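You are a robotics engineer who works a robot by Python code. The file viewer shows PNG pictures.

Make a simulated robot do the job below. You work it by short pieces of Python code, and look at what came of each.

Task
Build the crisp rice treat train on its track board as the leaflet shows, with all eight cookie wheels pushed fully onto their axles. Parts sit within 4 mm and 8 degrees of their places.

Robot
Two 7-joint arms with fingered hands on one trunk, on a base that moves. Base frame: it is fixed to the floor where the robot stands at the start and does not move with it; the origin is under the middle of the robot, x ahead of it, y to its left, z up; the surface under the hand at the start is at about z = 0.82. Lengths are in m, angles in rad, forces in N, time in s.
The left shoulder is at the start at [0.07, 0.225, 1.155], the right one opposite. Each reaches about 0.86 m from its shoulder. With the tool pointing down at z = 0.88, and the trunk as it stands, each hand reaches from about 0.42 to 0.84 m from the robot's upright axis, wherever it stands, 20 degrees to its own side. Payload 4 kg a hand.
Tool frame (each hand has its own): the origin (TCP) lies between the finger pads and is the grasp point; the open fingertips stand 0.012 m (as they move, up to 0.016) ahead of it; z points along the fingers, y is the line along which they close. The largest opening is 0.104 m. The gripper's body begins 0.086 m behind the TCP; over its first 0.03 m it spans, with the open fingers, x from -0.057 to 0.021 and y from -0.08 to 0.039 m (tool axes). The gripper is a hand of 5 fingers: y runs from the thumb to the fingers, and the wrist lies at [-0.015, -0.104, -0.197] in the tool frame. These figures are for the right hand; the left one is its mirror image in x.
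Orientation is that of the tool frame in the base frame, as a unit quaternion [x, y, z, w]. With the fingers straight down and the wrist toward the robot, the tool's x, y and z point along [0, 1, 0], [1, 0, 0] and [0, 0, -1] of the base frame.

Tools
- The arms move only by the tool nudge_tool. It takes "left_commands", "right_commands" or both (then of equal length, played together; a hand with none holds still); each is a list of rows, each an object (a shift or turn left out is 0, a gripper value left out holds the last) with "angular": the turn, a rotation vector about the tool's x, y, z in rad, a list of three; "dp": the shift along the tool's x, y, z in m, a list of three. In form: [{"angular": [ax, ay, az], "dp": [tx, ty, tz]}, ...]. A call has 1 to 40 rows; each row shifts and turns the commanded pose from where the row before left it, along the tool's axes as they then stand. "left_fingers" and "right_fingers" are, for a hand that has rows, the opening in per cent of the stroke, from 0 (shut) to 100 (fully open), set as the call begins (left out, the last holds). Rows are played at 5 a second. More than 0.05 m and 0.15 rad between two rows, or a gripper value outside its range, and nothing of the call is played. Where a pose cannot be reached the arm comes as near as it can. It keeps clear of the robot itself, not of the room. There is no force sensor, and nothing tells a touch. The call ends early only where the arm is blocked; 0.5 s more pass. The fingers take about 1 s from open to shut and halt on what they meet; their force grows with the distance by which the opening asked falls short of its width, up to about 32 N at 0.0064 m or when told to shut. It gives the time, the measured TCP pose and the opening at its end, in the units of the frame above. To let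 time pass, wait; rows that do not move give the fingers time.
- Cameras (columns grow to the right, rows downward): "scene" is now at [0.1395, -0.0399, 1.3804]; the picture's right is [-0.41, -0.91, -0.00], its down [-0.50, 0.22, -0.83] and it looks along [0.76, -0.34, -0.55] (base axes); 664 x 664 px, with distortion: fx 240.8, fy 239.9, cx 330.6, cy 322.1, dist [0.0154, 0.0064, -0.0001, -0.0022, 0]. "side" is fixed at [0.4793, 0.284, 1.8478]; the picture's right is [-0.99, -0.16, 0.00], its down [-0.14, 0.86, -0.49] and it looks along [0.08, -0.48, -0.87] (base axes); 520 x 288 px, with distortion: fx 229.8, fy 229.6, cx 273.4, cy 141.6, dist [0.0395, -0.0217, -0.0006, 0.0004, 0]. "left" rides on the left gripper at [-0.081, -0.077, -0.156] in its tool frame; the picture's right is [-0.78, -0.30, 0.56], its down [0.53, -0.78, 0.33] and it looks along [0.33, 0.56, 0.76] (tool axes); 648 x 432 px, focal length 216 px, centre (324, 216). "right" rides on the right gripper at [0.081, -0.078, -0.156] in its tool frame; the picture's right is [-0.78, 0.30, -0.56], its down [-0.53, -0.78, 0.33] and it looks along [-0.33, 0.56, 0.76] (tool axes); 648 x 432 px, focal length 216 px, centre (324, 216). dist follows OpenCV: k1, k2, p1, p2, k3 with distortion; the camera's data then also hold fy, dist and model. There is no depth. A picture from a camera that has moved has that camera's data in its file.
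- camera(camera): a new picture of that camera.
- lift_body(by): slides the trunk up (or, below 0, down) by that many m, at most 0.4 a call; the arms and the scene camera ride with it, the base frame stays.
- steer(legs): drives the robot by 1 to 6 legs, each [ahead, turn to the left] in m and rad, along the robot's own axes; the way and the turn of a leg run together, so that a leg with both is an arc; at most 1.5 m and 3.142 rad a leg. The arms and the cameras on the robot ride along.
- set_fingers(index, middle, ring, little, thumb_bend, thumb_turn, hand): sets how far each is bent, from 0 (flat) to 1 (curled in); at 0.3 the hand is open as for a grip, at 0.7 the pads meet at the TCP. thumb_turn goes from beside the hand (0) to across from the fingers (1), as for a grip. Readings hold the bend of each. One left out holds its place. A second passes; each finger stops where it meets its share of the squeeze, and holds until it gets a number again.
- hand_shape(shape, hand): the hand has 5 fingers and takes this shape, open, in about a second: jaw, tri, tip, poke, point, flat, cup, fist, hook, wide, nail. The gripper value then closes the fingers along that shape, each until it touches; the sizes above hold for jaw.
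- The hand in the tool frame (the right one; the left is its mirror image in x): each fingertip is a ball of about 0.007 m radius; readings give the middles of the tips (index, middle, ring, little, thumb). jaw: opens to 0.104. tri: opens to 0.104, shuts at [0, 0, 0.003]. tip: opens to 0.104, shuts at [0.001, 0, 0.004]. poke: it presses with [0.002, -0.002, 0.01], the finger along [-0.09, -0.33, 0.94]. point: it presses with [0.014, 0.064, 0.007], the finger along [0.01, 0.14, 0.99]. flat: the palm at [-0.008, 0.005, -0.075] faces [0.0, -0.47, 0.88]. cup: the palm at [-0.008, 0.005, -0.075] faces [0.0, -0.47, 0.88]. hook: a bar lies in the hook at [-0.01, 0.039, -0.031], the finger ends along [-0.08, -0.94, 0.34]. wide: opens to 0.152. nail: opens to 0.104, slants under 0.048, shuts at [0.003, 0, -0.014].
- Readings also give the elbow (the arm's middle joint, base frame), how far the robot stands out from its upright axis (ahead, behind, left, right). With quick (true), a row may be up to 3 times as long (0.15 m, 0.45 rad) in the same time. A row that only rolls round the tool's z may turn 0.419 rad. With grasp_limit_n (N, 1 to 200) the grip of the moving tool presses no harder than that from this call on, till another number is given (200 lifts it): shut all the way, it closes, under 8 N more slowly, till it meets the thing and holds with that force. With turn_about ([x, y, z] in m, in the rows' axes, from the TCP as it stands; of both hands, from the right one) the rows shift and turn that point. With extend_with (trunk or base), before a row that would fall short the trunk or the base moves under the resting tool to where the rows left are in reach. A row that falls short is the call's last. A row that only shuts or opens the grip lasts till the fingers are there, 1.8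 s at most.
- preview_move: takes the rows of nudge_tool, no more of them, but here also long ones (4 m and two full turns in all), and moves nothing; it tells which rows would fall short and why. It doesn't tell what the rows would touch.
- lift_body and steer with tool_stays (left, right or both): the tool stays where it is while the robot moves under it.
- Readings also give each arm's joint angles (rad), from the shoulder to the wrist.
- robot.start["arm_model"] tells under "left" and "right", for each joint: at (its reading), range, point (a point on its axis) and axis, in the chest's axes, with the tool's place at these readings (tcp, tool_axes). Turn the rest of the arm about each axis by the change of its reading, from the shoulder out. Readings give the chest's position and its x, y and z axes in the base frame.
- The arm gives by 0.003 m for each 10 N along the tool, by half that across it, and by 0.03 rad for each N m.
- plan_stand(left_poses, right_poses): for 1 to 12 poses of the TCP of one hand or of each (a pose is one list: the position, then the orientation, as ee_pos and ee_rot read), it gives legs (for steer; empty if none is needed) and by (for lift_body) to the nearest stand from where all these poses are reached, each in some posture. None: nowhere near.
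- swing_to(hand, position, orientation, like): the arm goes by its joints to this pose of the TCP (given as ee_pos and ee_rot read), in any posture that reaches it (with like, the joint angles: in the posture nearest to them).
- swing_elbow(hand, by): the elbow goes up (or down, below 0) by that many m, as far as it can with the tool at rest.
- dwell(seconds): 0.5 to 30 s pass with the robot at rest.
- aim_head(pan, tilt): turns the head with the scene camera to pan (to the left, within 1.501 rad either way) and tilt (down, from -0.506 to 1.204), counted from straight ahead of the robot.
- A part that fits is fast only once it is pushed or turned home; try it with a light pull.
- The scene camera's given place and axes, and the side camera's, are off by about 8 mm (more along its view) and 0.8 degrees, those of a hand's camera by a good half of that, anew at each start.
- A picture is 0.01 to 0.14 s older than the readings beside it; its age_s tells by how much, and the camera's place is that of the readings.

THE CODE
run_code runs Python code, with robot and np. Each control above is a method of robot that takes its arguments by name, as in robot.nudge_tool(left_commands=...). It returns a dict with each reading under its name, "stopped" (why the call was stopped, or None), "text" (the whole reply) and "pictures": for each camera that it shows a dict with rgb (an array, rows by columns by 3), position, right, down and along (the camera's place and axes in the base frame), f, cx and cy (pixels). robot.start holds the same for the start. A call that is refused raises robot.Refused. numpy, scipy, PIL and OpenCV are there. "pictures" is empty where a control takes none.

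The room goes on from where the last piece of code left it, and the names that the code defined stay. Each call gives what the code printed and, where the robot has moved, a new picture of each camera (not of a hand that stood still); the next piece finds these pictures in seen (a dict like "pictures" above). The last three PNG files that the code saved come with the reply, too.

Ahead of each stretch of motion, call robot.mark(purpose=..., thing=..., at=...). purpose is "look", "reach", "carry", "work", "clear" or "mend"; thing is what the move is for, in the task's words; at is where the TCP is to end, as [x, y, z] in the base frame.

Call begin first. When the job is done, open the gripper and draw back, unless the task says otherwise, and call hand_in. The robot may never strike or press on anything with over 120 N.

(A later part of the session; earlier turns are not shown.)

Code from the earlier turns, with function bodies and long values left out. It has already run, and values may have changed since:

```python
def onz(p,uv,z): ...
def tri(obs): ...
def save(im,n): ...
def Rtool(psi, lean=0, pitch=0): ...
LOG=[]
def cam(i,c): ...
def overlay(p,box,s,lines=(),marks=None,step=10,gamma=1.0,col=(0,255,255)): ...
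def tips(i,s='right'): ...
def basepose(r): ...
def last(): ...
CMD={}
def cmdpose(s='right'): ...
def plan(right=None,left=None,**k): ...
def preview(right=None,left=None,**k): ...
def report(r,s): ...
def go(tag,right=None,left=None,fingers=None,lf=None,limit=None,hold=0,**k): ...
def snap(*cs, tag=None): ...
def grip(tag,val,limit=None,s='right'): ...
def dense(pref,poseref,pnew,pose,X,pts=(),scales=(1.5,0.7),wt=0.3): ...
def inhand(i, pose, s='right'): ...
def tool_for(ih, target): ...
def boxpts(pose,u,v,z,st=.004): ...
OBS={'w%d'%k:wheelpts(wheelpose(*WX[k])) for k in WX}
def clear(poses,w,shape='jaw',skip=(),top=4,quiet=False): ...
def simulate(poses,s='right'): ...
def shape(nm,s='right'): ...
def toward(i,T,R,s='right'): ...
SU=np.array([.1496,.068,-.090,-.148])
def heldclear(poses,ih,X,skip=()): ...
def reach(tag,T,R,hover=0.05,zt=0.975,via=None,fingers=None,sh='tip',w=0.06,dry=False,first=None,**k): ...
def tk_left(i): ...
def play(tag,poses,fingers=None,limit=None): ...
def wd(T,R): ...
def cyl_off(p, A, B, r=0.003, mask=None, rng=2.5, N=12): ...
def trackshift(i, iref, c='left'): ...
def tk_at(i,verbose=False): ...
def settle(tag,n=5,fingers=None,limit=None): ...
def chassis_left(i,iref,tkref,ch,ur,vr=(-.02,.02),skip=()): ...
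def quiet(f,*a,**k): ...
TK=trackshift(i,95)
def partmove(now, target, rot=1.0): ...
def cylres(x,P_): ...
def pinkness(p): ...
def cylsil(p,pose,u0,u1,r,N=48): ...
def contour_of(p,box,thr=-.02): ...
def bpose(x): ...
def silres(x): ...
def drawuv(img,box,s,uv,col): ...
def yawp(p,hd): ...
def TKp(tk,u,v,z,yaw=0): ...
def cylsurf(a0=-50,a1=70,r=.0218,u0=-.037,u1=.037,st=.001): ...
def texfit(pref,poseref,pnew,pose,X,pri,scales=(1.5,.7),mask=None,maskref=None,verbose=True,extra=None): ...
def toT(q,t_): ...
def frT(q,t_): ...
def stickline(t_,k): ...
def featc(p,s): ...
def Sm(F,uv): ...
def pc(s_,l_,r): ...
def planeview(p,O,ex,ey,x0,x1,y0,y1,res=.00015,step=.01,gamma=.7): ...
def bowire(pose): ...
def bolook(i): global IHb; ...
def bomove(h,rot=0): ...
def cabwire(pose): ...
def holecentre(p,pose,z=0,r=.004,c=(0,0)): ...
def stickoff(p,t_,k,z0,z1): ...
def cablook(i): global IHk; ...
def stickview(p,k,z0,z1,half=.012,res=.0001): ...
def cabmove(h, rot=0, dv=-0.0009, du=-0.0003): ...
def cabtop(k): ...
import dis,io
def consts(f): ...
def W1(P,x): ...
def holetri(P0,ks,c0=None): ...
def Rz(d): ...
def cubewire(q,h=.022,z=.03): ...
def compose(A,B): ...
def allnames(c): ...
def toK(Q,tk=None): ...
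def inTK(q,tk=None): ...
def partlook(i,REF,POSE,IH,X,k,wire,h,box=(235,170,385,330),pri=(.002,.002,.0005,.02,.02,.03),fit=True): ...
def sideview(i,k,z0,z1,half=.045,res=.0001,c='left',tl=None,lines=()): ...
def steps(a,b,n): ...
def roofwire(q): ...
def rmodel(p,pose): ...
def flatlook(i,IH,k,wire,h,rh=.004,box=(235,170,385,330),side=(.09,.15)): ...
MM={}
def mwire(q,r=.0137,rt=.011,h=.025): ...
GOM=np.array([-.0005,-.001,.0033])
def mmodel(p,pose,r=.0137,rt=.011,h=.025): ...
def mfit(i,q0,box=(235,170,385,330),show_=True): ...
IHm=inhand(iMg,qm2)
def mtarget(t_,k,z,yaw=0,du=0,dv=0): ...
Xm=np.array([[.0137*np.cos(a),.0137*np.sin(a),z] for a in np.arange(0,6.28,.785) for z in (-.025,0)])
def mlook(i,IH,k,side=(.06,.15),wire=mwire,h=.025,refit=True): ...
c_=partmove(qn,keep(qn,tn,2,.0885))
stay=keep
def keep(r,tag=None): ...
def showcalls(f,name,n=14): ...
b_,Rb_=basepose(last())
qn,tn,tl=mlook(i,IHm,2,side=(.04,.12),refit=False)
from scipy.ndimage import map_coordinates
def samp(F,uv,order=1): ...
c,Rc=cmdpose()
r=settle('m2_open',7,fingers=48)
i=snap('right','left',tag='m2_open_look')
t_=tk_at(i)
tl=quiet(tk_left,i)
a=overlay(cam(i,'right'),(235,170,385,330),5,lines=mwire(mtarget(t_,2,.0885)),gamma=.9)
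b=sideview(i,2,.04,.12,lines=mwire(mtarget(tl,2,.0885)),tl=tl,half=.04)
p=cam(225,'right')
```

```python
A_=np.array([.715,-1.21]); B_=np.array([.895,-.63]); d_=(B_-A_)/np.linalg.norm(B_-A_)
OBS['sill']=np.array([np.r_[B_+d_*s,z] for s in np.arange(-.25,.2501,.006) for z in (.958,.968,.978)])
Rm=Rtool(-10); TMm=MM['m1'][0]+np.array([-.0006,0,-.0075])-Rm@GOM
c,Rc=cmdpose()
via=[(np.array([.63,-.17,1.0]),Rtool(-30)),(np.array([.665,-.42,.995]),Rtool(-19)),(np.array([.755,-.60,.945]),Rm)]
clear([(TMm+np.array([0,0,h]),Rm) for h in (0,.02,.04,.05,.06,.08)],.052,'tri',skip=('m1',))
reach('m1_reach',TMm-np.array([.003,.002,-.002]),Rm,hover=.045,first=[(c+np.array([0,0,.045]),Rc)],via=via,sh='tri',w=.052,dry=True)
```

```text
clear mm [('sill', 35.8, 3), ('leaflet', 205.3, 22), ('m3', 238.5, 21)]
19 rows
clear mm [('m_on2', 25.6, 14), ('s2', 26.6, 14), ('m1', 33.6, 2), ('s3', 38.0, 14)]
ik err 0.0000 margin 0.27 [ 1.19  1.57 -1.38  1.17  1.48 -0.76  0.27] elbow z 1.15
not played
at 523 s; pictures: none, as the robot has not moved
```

```python
robot.mark(purpose='reach',thing='marshmallow',at=[float(x) for x in TMm])
reach('m1_reach',TMm-np.array([.003,.002,-.002]),Rm,hover=.045,first=[(c+np.array([0,0,.045]),Rc)],via=via,sh='tri',w=.052)
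iMh=snap('right','left',tag='m1_hover'); print(iMh)
qm=mfit(iMh,MM['m1'])
print(np.round((tips(iMh)-qm[0])@Rm*1e3,1))
```

```text
19 rows
clear mm [('m_on2', 25.6, 14), ('s2', 26.6, 14), ('m1', 33.6, 2), ('s3', 38.0, 14)]
ik err 0.0000 margin 0.27 [ 1.19  1.57 -1.38  1.17  1.48 -0.76  0.27] elbow z 1.15
m1_reach right t 527.6 fk [ 0.7976 -0.6378  0.8967] fk-cmd [ 2.5  2.4 -1.4] ee-cmd [ 2.5  1.6 -2.7] rot fk [-3.2  5.1  2.7] ee [-2.6  3.1  3.2] w 0.0499 
   q [1.941, 1.553, -2.15, 1.164, 1.494, -0.756, 0.269] elbow [0.3876, -0.6192, 1.1529] chest z 1.1531
232
marsh [ 0.7958 -0.6379  0.8553] shift [-1.7  0.4  0. ] r 3.6 24
[[   9.3   34.   -37.7]
 [  -8.6   32.5  -38.2]
 [ -24.    -4.5  -97.3]
 [ -34.9   -5.4 -103.5]
 [   0.6  -31.4  -38.8]]
at 528 s; pictures: scene, right, side, a.png
```

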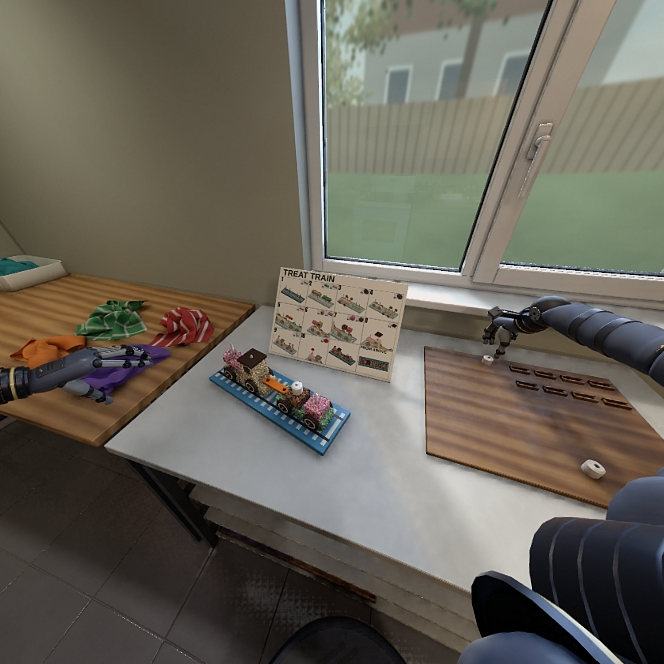

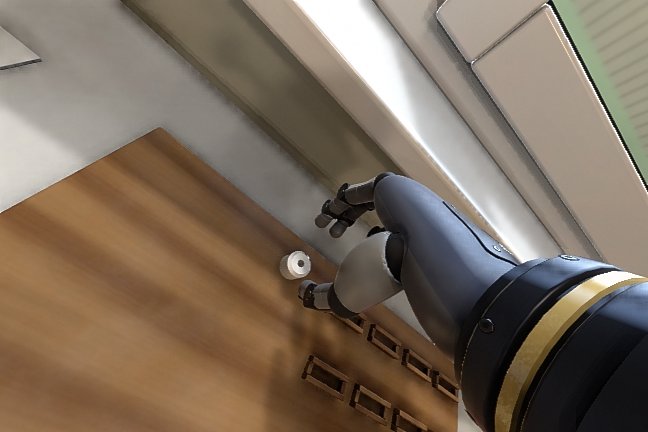

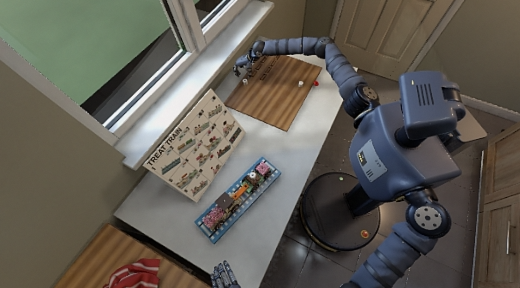

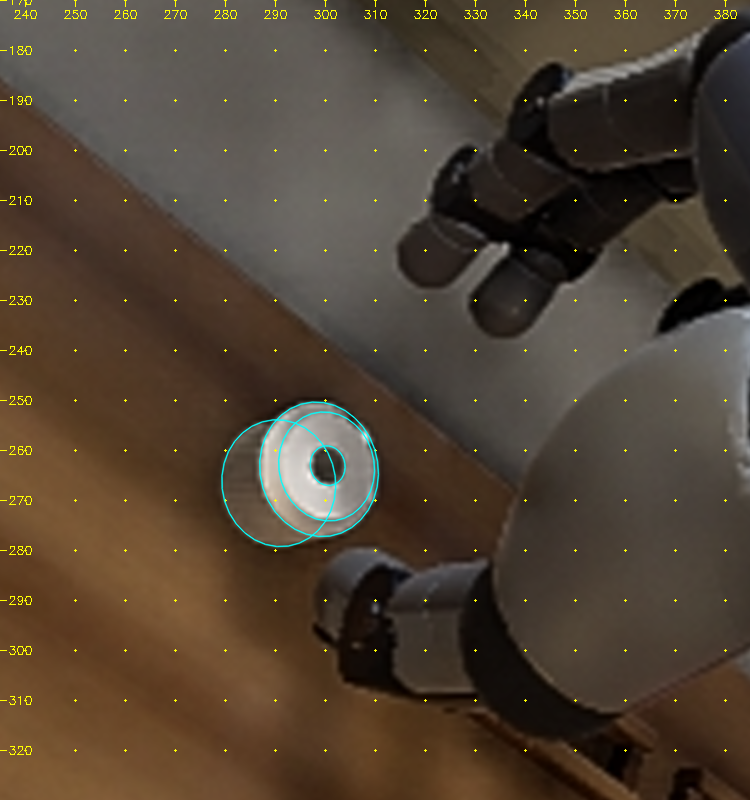

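```python
def mgrab(tag,iMh,qm,Rm,bias=(0,0,0)):
    TMm=qm[0]+np.array([0,0,-.0075])-Rm@GOM-np.array(bias)
    r=go(tag+'_down',right=[toward(iMh,TMm,Rm)])
    iMd=snap('right',tag=tag+'_down_look')
    q1=mfit(iMd,qm); t=(tips(iMd)-q1[0])@Rm; print(np.round(t*1e3,1))
    off=np.array([((t[0,0]+t[1,0])/2+t[4,0])/2, ((t[0,1]+t[1,1])/2+t[4,1])/2,0]); print('off',np.round(off*1e3,1))
    if np.abs(off).max()>.006 or not .005<t[[0,1,4],2].mean()<.0105: print('NOT closed'); return None,q1,None
    c,Rc=cmdpose(); d=-Rm@off if np.abs(off).max()>.0018 else np.zeros(3)
    r=play(tag+'_grip',[(c+d,Rc)]*6,fingers=0,limit=10)
    iMg=snap('right',tag=tag+'_grip_look'); q2=mfit(iMg,q1)
    print(np.round((tips(iMg)-q2[0])@Rm*1e3,1))
    IH=inhand(iMg,q2); print(IH[0]); return iMg,q2,IH
iMg,qm2,IHm=mgrab('m1',iMh,qm,Rm,bias=(.001,0,0))
```

```text
m1_down right t 528.5 fk [ 0.796  -0.6376  0.8522] fk-cmd [ 2.8  2.4 -0.2] ee-cmd [ 2.7  2.  -0.5] rot fk [ 2.1 -0.1 -3.5] ee [ 3.5  0.3 -4.1] w 0.0499 
   q [1.822, 1.52, -2.208, 1.138, 1.569, -0.592, 0.297] elbow [0.3986, -0.6128, 1.1509] chest z 1.1532
marsh [ 0.7958 -0.6385  0.8553] shift [ 0.  -0.6  0. ] r 3.8 24
[[  9.5  32.2   6.5]
 [ -8.4  30.6   6.1]
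 [-24.   -7.  -52.5]
 [-35.   -8.1 -58.6]
 [  1.4 -33.2   6. ]]
off [ 1.  -0.9  0. ]
m1_grip right t 531.2 fk [ 0.7956 -0.6374  0.8524] fk-cmd [ 2.4  2.6 -0.1] ee-cmd [ 2.5  1.9 -0.2] rot fk [ 4.  -0.4 -3.7] ee [ 3.5  0.3 -4.1] w 0.0194 
   q [1.824, 1.522, -2.208, 1.14, 1.569, -0.593, 0.297] elbow [0.3986, -0.6128, 1.1509] chest z 1.1531
marsh [ 0.7959 -0.6383  0.8553] shift [0.1 0.2 0. ] r 3.6 24
[[ 10.4  14.    7.4]
 [ -8.3  16.3   5.5]
 [-24.8  -8.9 -60.7]
 [-37.5  -6.7 -67. ]
 [  0.9 -18.6   5.2]]
[-0.0008  0.0005 -0.003 ]
at 531 s; pictures: scene, right, side, a.png
```

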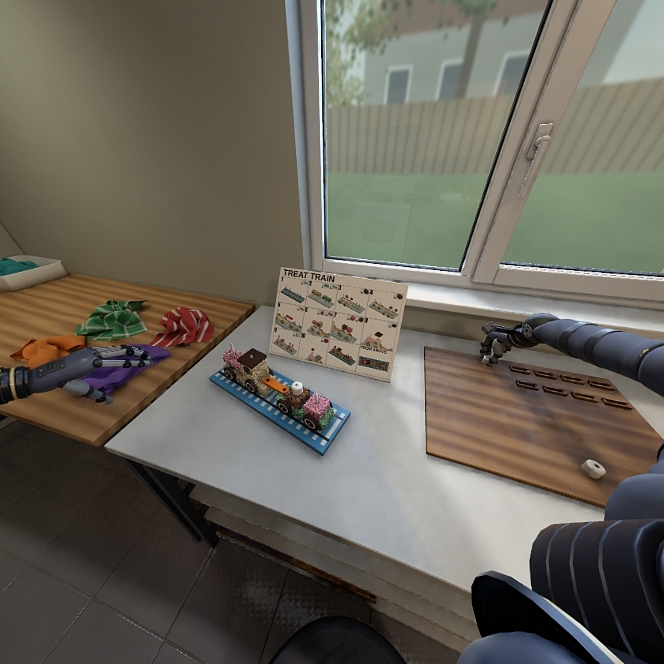

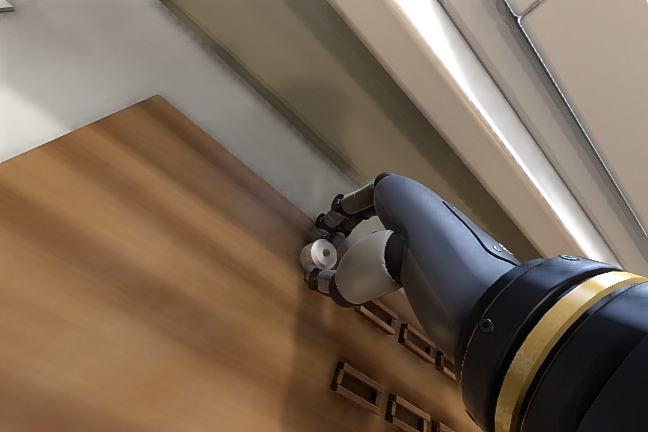

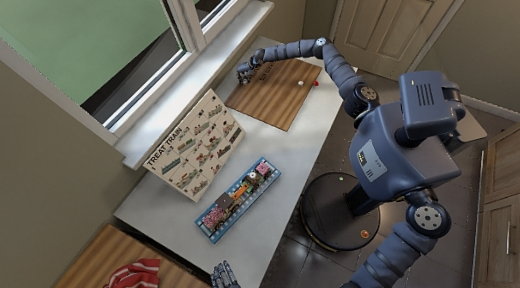

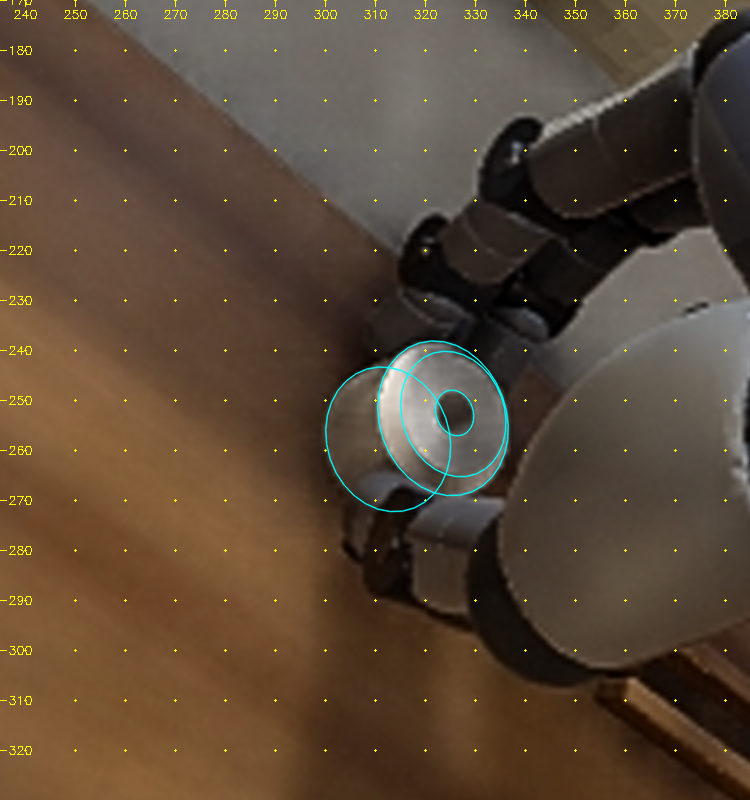

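```python
YAW=35
Tt,Rt=tool_for(IHm,mtarget(TK,0,.1185+.012+.026,yaw=YAW,du=-.0005))
c,Rc=cmdpose(); Th=Tt-np.array([.003,.002,-.002])
wp=[(c+np.array([-.003,0,.045]),Rc),(np.array([.735,-.57,.95]),Rtool(-7)),(np.array([.655,-.33,1.005]),Rtool(4)),(np.array([.695,0,1.025]),Rtool(20)),(Th+np.array([-.012,-.03,.025]),Rt),(Th,Rt)]
OBS.pop('m1',None)
P_=plan(right=wp,blend=.04)['right']; print(len(P_))
m=clear(P_[1:],.028,'tri',top=6); heldclear(P_[2:],IHm,Xm); simulate(P_)
o=preview(right=wp,blend=.04)
```

```text
23
clear mm [('s0', 27.2, 2), ('roof_on', 50.3, 14), ('s1', 56.6, 14), ('sill', 58.6, 19), ('cab_on', 60.0, 14), ('boiler_on', 65.3, 2)]
held clear mm [('s0', 16.0), ('roof_on', 47.3), ('s1', 50.4), ('boiler_on', 55.7)]
ik err 0.0000 margin 0.32 [ 1.58  0.05 -1.45  0.84  1.03 -1.2   0.84] elbow z 1.16
23 rows: every row is in reach
right fingertips at the last pose, as now bent (base frame): [[0.764, 0.166, 0.985], [0.775, 0.151, 0.986], [0.759, 0.126, 1.053], [0.765, 0.115, 1.059], [0.738, 0.144, 0.986]]
at 531 s; pictures: scene, side
```

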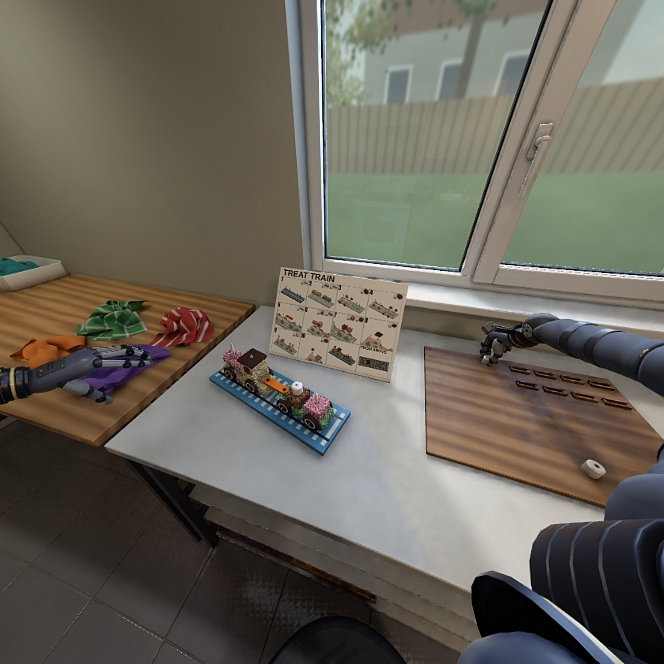

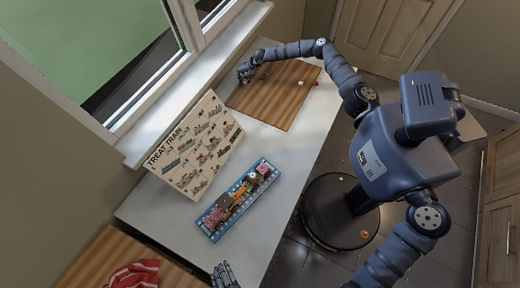

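```python
robot.mark(purpose='carry',thing='marshmallow',at=[float(x) for x in tool_for(IHm,mtarget(TK,0,.1035,yaw=YAW))[0]])
r=go('m1_carry',right=wp,blend=.04)
iMc=snap('right','left',tag='m1_over'); print(iMc)
qn,tn,tl=mlook(iMc,IHm,0,side=(.07,.17))
```

```text
m1_carry right t 536.2 fk [0.7536 0.152  0.9892] fk-cmd [ 1.9  1.1 -0.5] ee-cmd [ 1.7  0.7 -0.5] rot fk [ 1.8  2.7 -2.3] ee [ 0.9  1.2 -2.4] w 0.0181 
   q [1.693, 0.035, -1.726, 0.819, 1.283, -1.087, 0.888] elbow [0.5296, -0.1863, 1.1923] chest z 1.1531
235
hole shift in part [0.3 0. ] 3.7 24
hole top [ -2.1  -1.5 158.4] bottom [ -2.1  -1.4 133.4]
ex in track [-1.    0.09  0.  ]
at 536 s; pictures: scene, right, side, a.png
```

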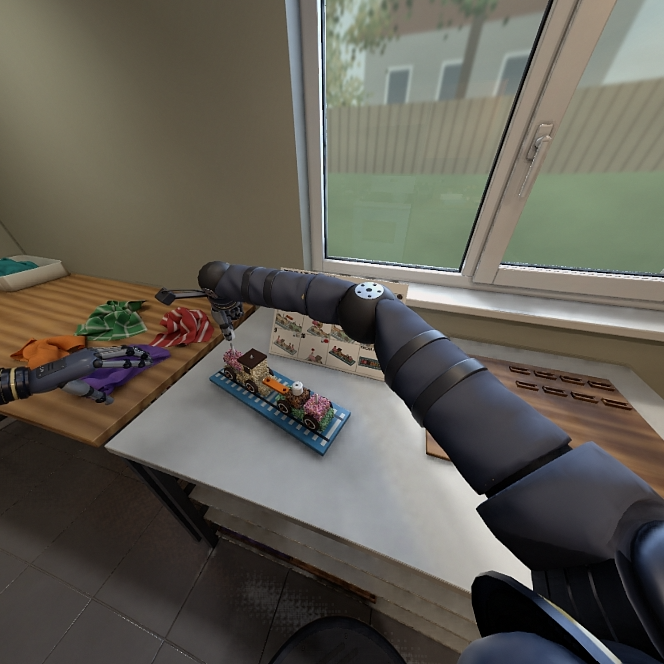

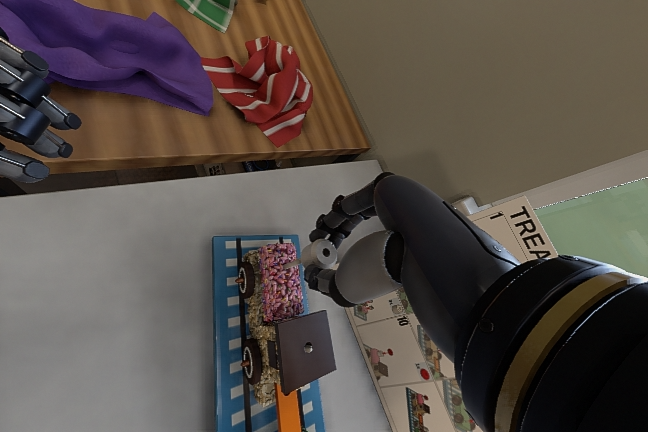

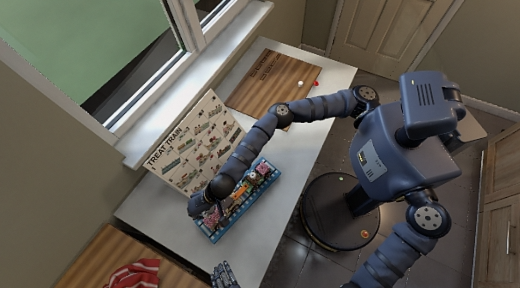

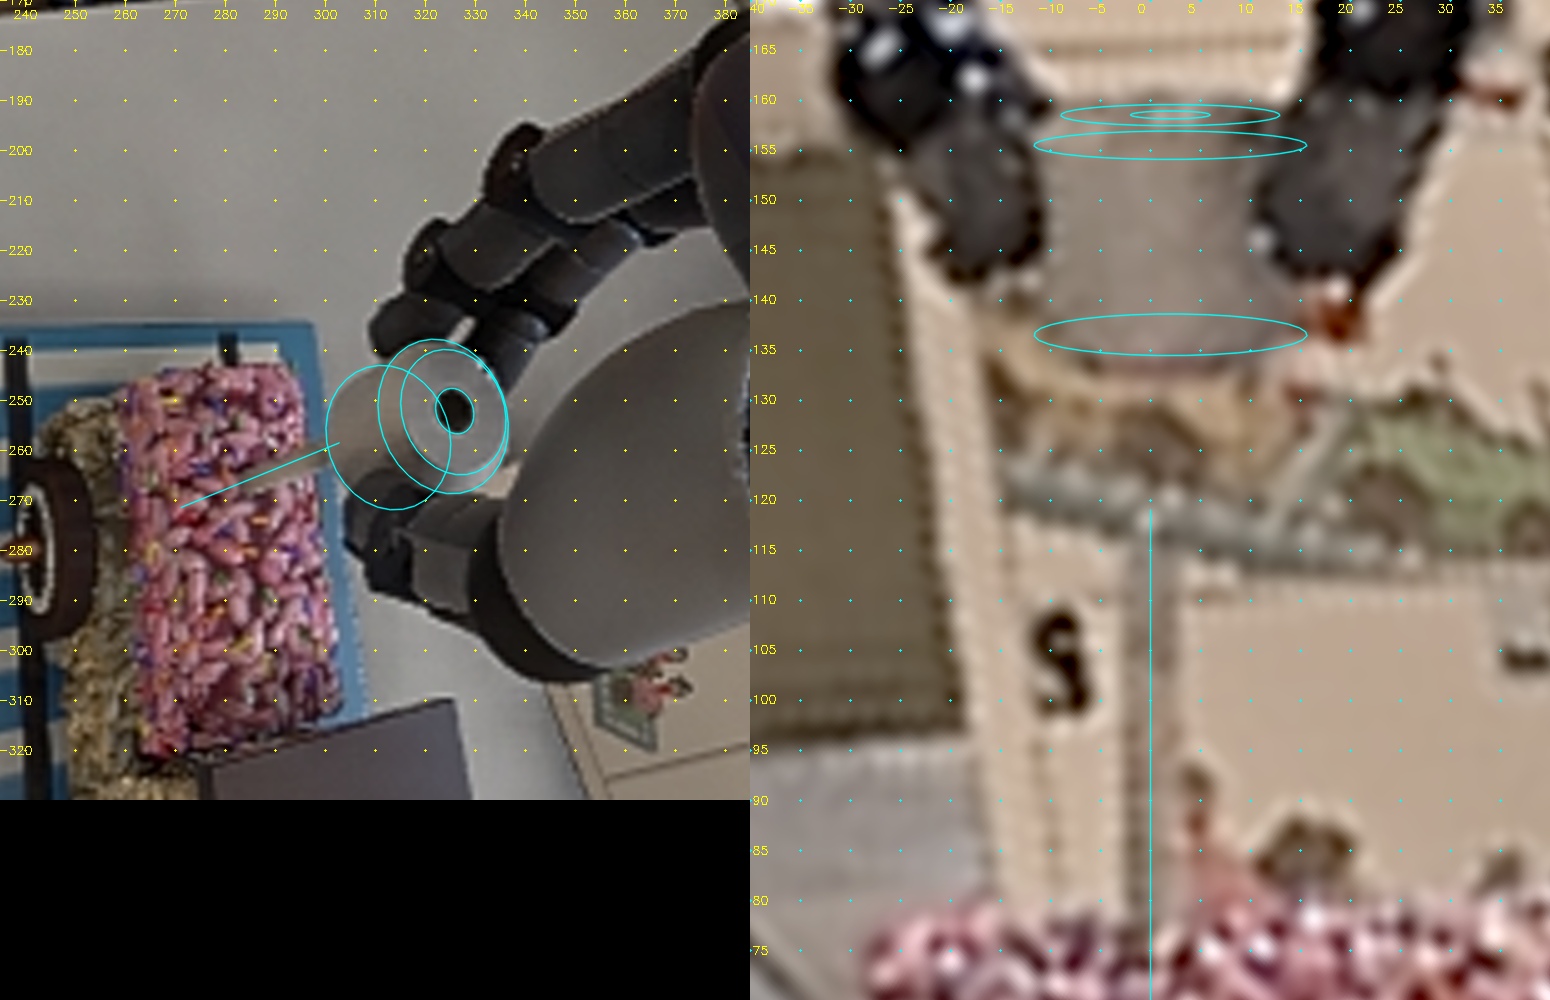

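```python
def mlower(tag,qn,tn,k,ztip,zseat,du=0,dv=0,h=.025):
    a=partmove(qn,stay(qn,tn,k,ztip+h+.005,du,dv)); b=partmove(qn,stay(qn,tn,k,ztip+h-.012,du,dv)); c_=partmove(qn,stay(qn,tn,k,zseat,du,dv))
    return play(tag,[a]+steps(a,b,3)+steps(b,(c_[0]+np.array([0,0,.003]),c_[1]),3)+[c_])
r=mlower('m1_in',qn,tn,0,.1185,.1035,du=-.0007,dv=-.0006)
i=snap('right','left',tag='m1_in_look'); print(i)
qn,tn,tl=mlook(i,IHm,0,side=(.05,.13),refit=False)
print(np.round(toK(tips(i),tn)*1e3,1))
```

```text
m1_in right t 538.1 fk [0.7543 0.1548 0.9345] fk-cmd [ 2.7  2.4 -0.3] ee-cmd [3.4 1.8 0.8] rot fk [ 2.9  4.2 -2.2] ee [ 1.6  2.2 -2.4] w 0.0181 
   q [1.602, 0.021, -1.745, 0.799, 1.215, -1.018, 0.925] elbow [0.5328, -0.1855, 1.1592] chest z 1.1531
236
hole shift in part [ 0.2 -0.3] 3.9 23
hole top [  0.8  -1.1 103.8] bottom [ 0.8 -1.  78.8]
ex in track [-1.    0.09 -0.  ]
[[167.6  -0.9  97.1]
 [159.  -16.   98.1]
 [132.7 -18.6 165.5]
 [126.2 -29.1 170.6]
 [135.8   9.9  97.8]]
at 538 s; pictures: scene, right, side, a.png
```

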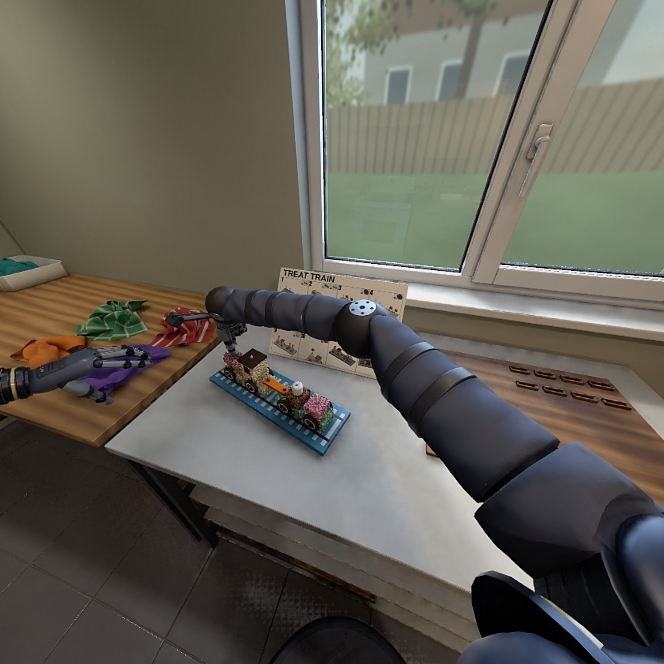

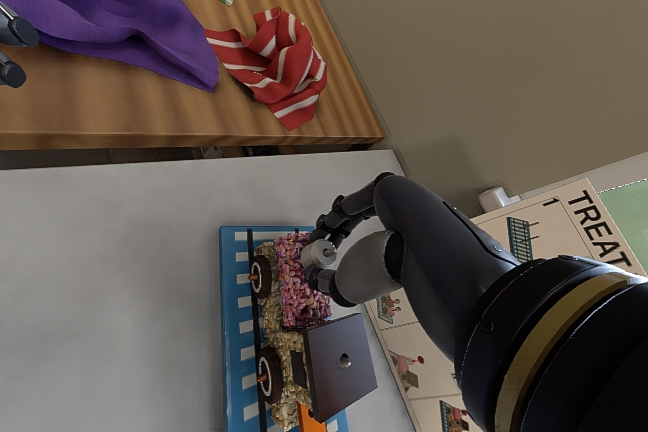

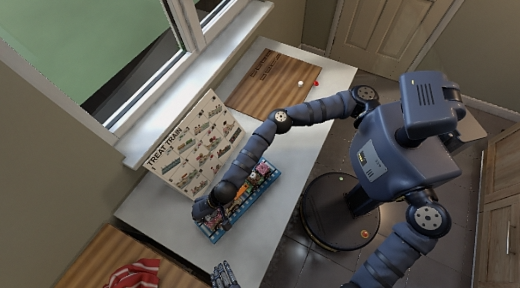

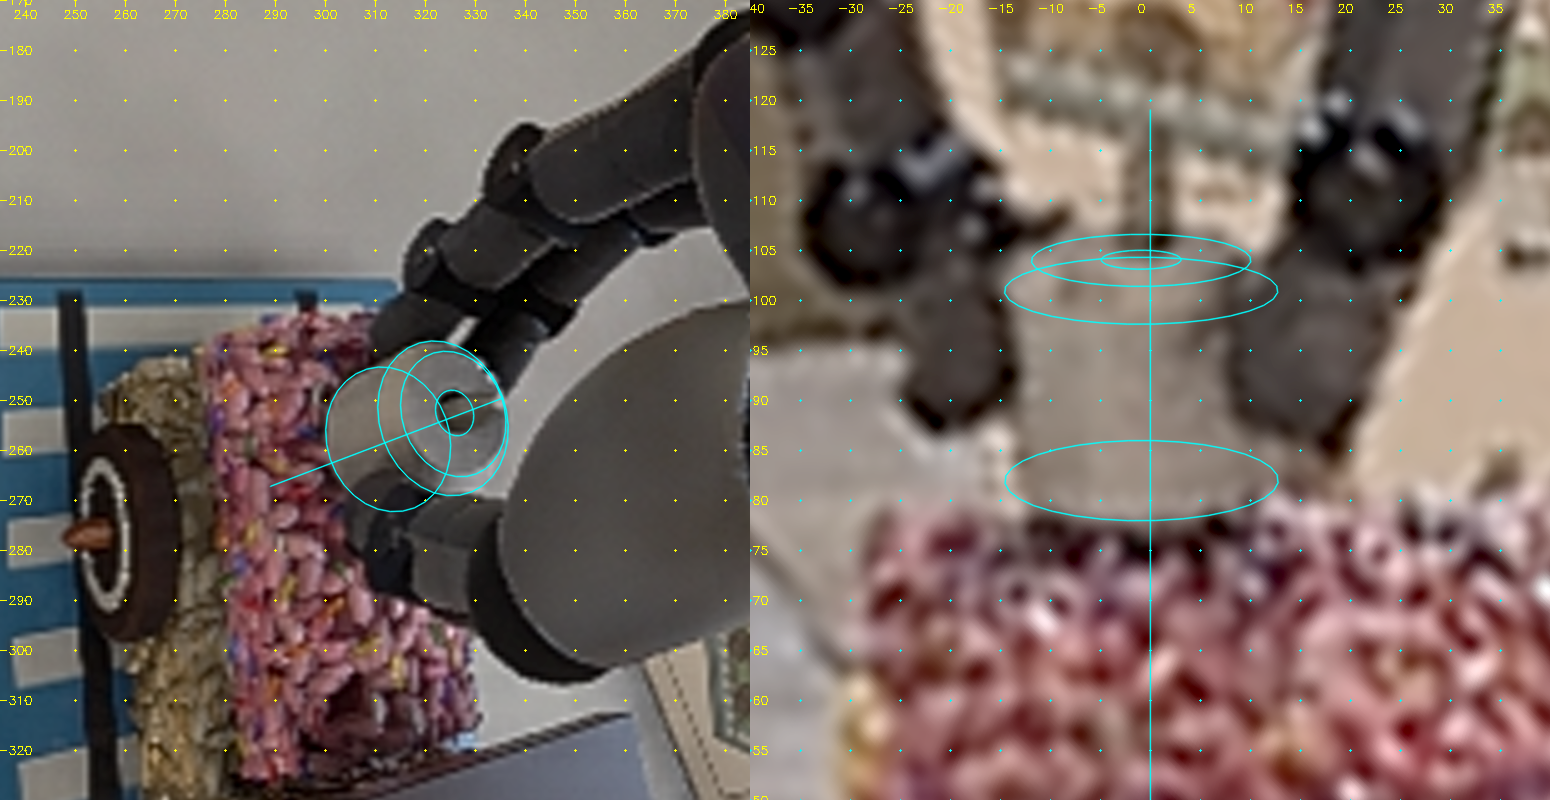

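```python
c,Rc=cmdpose()
robot.mark(purpose='clear',thing='marshmallow',at=[float(c[0]),float(c[1]),float(c[2]+.05)])
r=play('m1_open',[(c+np.array([0,0,-.001]),Rc)]*7,fingers=48)
i=snap('right','left',tag='m1_open_look'); print(i)
t_=tk_at(i); tl=quiet(tk_left,i)
print(np.round(toK(tips(i),t_)*1e3,1))
trackshift(i,98)
a=overlay(cam(i,'right'),(235,170,385,330),5,lines=mwire(mtarget(t_,0,.103)),gamma=.9)
b=sideview(i,0,.05,.13,lines=mwire(mtarget(tl,0,.103)),tl=tl,half=.04)
save(np.hstack([a,b]),'a.png')
OBS['m_on0']=boxpts(TKp(TK,SU[0],0,0,0),(-.014,.014),(-.014,.014),(.078,.104))
Rm=Rtool(-50); TMm=MM['m3'][0]+np.array([0,0,-.0075])-Rm@GOM
c,Rc=cmdpose()
via=[(np.array([.70,.02,1.015]),Rtool(15)),(np.array([.60,-.30,1.005]),Rtool(-18)),(np.array([.495,-.60,.955]),Rtool(-45))]
first=[(c+np.array([0,0,.048]),Rc)]
reach('m3_reach',TMm-np.array([.003,.002,-.002]),Rm,hover=.045,first=first,via=via,sh='tri',w=.052,dry=True)
```

```text
m1_open right t 540.6 fk [0.755  0.1551 0.933 ] fk-cmd [ 3.3  2.6 -0.7] ee-cmd [ 2.8  2.4 -0.6] rot fk [ 4.7  2.5 -2.5] ee [ 1.6  2.2 -2.4] w 0.0501 
   q [1.599, 0.021, -1.745, 0.798, 1.211, -1.014, 0.927] elbow [0.5311, -0.1817, 1.1607] chest z 1.1531
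237
[[182.  -10.2  95. ]
 [173.6 -24.6  95. ]
 [130.6 -18.  154.7]
 [124.5 -27.  160.9]
 [122.7  17.6  96.1]]
board du -0.0 dv 0.1 mm yaw 0.03 deg ncc 0.94
ex in track [-1.    0.09 -0.  ]
24 rows
clear mm [('s0', 20.4, 2), ('m_on0', 24.5, 5), ('roof_on', 29.7, 14), ('m3', 33.4, 14)]
ik err 0.0038 margin 0.00 [ 1.16  2.45 -1.71  2.2   0.84 -0.84  1.47] elbow z 1.25
not played
at 541 s; pictures: scene, right, side, a.png
```

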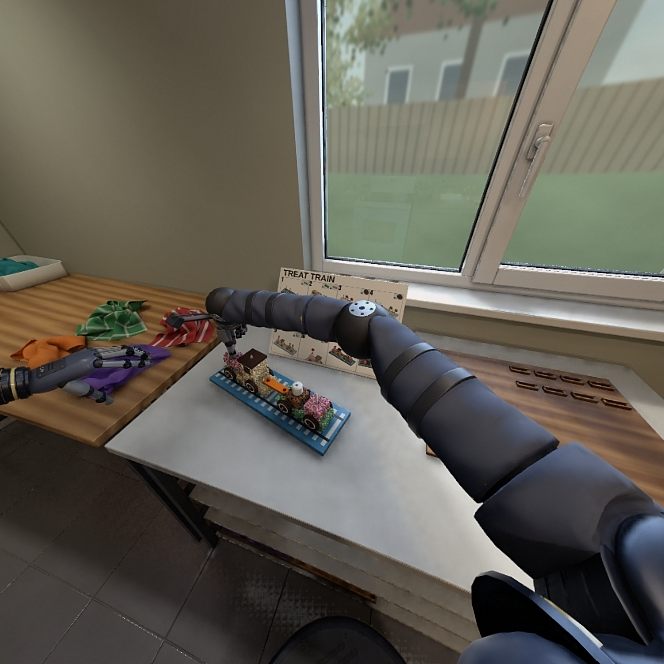

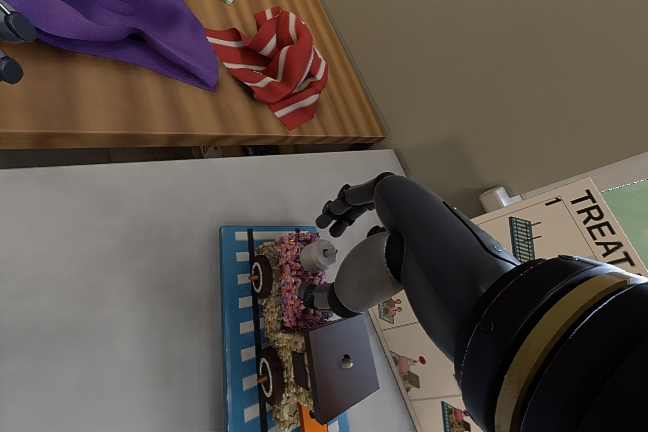

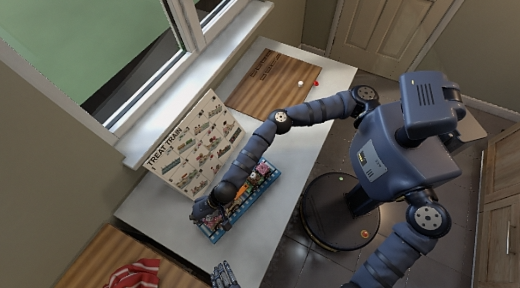

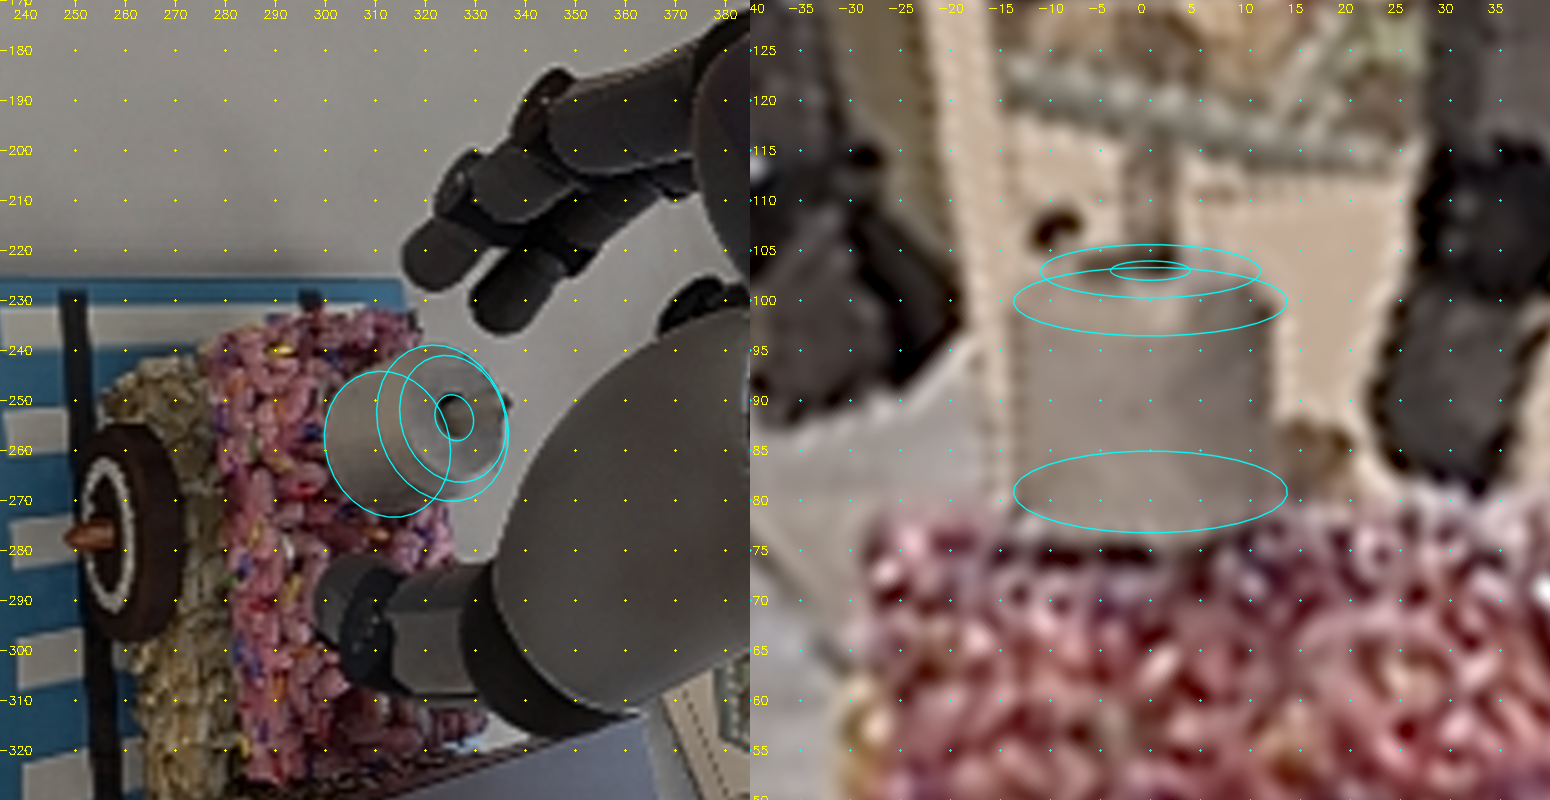

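```python
for psi in (-35,-50,-65):
    Rm=Rtool(psi); TMm=MM['m3'][0]+np.array([0,0,-.0075])-Rm@GOM
    via=[(np.array([.70,.02,1.015]),Rtool(15)),(np.array([.64,-.30,1.0]),Rtool((15+psi)/2+5)),(np.array([.53,-.61,.945]),Rtool(psi+6))]
    wp=first+via+[(TMm+np.array([0,0,.045]),Rm),(TMm,Rm)]
    print(psi,'wd',round(wd(TMm,Rm),3),round(wd(TMm+[0,0,.045],Rm),3)); simulate(plan(right=wp,blend=.025)['right'])
    o=preview(right=wp,blend=.025)
```

```text
-35 wd 0.35 0.339
ik err 0.0000 margin 0.10 [ 1.14  2.39 -1.88  2.12  0.68 -0.54  1.38] elbow z 1.24
25 rows: every row is in reach
right fingertips at the last pose, as now bent (base frame): [[0.507, -0.683, 0.846], [0.497, -0.697, 0.846], [0.456, -0.688, 0.905], [0.449, -0.696, 0.912], [0.449, -0.652, 0.847]]
-50 wd 0.338 0.326
ik err 0.0000 margin 0.11 [ 1.09  2.33 -1.84  2.16  0.63 -0.76  1.71] elbow z 1.25
25 rows: every row is in reach
right fingertips at the last pose, as now bent (base frame): [[0.503, -0.691, 0.846], [0.49, -0.702, 0.846], [0.452, -0.682, 0.905], [0.443, -0.689, 0.912], [0.455, -0.646, 0.847]]
-65 wd 0.334 0.323
ik err 0.0000 margin 0.12 [ 1.05  2.26 -1.78  2.17  0.69 -0.97  1.95] elbow z 1.25
25 rows: every row is in reach
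right fingertips at the last pose, as now bent (base frame): [[0.496, -0.698, 0.846], [0.481, -0.705, 0.845], [0.45, -0.677, 0.905], [0.44, -0.68, 0.912], [0.462, -0.643, 0.847]]
at 541 s; pictures: scene, side
```

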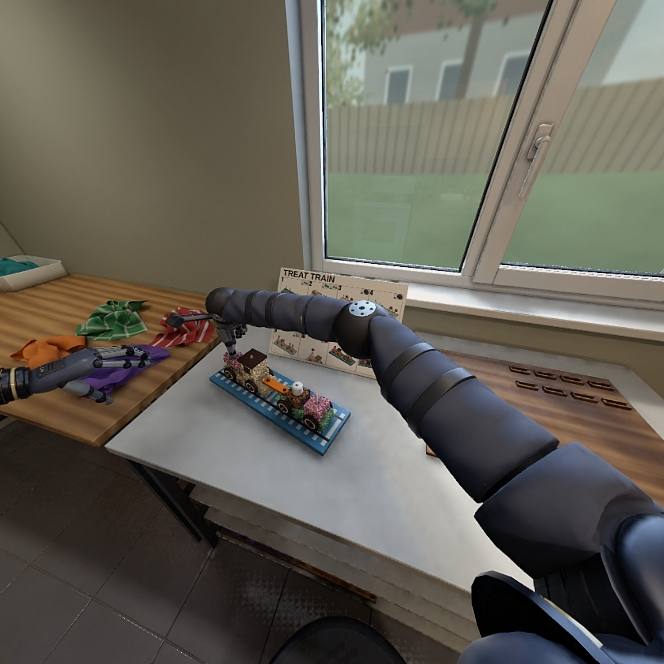

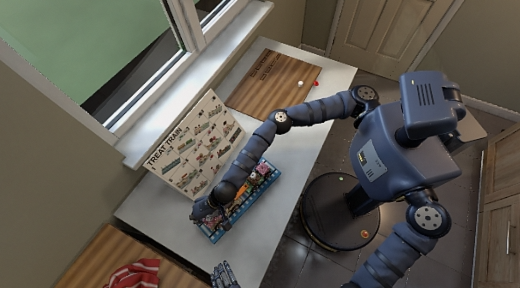

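```python
psi=-50; Rm=Rtool(psi); TMm=MM['m3'][0]+np.array([0,0,-.0075])-Rm@GOM
via=[(np.array([.70,.02,1.015]),Rtool(15)),(np.array([.64,-.30,1.0]),Rtool((15+psi)/2+5)),(np.array([.53,-.61,.945]),Rtool(psi+6))]
robot.mark(purpose='reach',thing='marshmallow',at=[float(x) for x in TMm])
reach('m3_reach',TMm-np.array([.003,.002,-.002]),Rm,hover=.045,first=first,via=via,sh='tri',w=.052)
iMh=snap('right','left','scene',tag='m3_hover'); print(iMh)
qm=mfit(iMh,MM['m3'])
print(np.round((tips(iMh)-qm[0])@Rm*1e3,1))
```

```text
25 rows
clear mm [('s0', 20.3, 2), ('m_on0', 23.5, 5), ('roof_on', 29.2, 14), ('m3', 33.4, 14)]
ik err 0.0000 margin 0.10 [ 1.13  2.44 -1.71  2.2   0.83 -0.82  1.49] elbow z 1.25
m3_reach right t 546.0 fk [ 0.4737 -0.6724  0.897 ] fk-cmd [ 3.7  3.5 -1.1] ee-cmd [ 4.   2.3 -1.7] rot fk [ 0.3 -2.  -1.8] ee [ 0.   0.  -4.1] w 0.0501 
   q [1.929, 2.559, -1.812, 2.206, 0.78, -1.337, 0.977] elbow [0.0855, -0.6083, 1.0565] chest z 1.1517
238
marsh [ 0.4721 -0.6723  0.8553] shift [-0.   1.2  0. ] r 3.7 24
[[   8.9   32.8  -37.6]
 [  -7.7   33.2  -37.7]
 [ -24.4   -6.5  -97.7]
 [ -35.2   -7.  -104. ]
 [   1.2  -32.2  -38.9]]
at 546 s; pictures: scene, right, side, a.png
```

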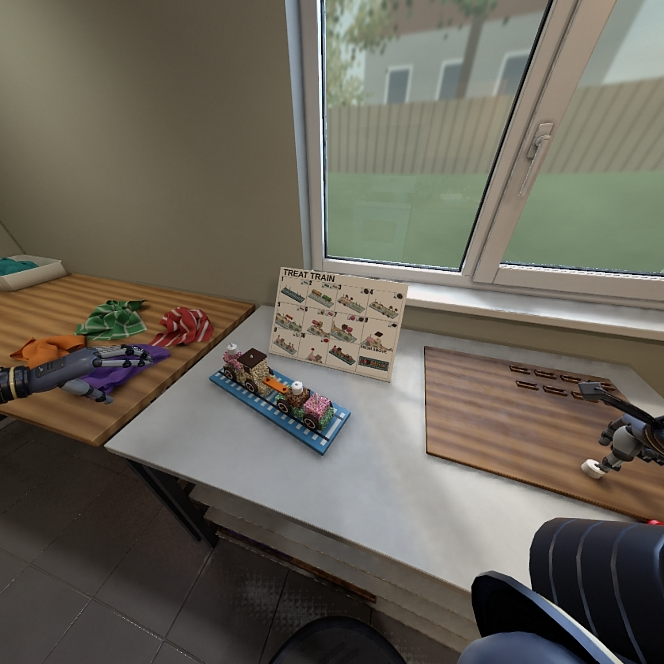

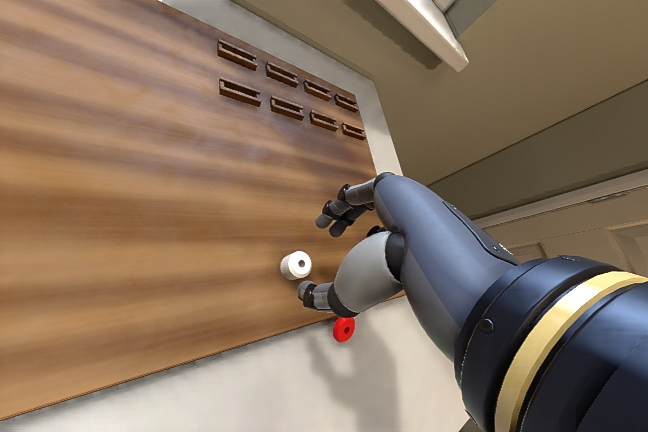

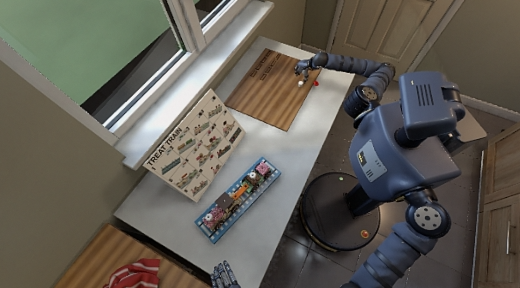

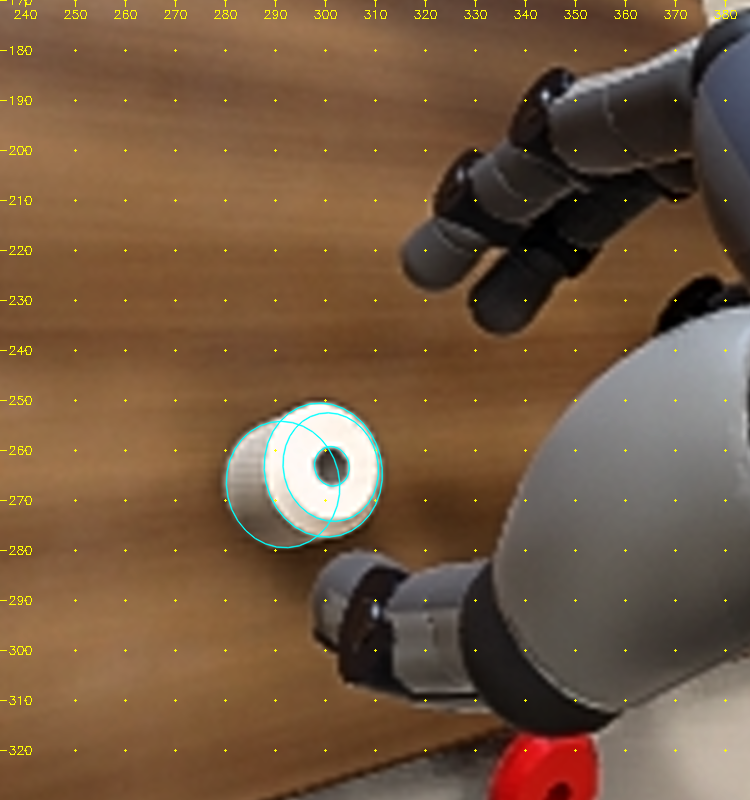

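```python
o=preview(right=[toward(iMh,qm[0]+np.array([0,0,-.0075])-Rm@GOM,Rm)])
if 'every row is in reach' in (o['text'] if isinstance(o,dict) else str(o)):
    iMg,qm2,IHm=mgrab('m3',iMh,qm,Rm)
else: print(o)
```

```text
2 rows: every row is in reach
right fingertips at the last pose, as now bent (base frame): [[0.499, -0.693, 0.847], [0.486, -0.704, 0.847], [0.449, -0.684, 0.906], [0.44, -0.691, 0.913], [0.451, -0.648, 0.848]]
m3_down right t 546.8 fk [ 0.4715 -0.674   0.852 ] fk-cmd [ 2.   2.4 -0.1] ee-cmd [ 1.3  1.4 -0.6] rot fk [-1.3 -4.3 -4.6] ee [ 0.3 -2.  -5.7] w 0.0501 
   q [1.833, 2.545, -1.955, 2.168, 0.689, -1.162, 1.105] elbow [0.0832, -0.6124, 1.0728] chest z 1.1512
marsh [ 0.4716 -0.673   0.8553] shift [-0.4 -0.8  0. ] r 3.7 24
[[  6.9  32.3   7.4]
 [ -9.7  32.8   7.2]
 [-26.3  -7.2 -52.7]
 [-37.1  -7.6 -59. ]
 [ -0.8 -32.7   6.2]]
off [-1.1 -0.1  0. ]
m3_grip right t 549.4 fk [ 0.4708 -0.6738  0.852 ] fk-cmd [ 1.5  2.6 -0.2] ee-cmd [ 1.1  1.4 -0.3] rot fk [-0.  -3.3 -4.1] ee [ 0.3 -2.  -5.7] w 0.0167 
   q [1.833, 2.546, -1.955, 2.168, 0.691, -1.162, 1.103] elbow [0.0835, -0.6094, 1.0758] chest z 1.1513
marsh [ 0.47   -0.6733  0.8553] shift [-1.6 -0.3  0. ] r 3.7 24
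[[ 10.7  14.5   8. ]
 [ -8.2  16.    8. ]
 [-24.8  -5.8 -59.6]
 [-35.8  -5.8 -65.8]
 [  0.1 -19.5   6.1]]
[-0.0003 -0.0009 -0.0033]
at 549 s; pictures: scene, right, side, a.png
```

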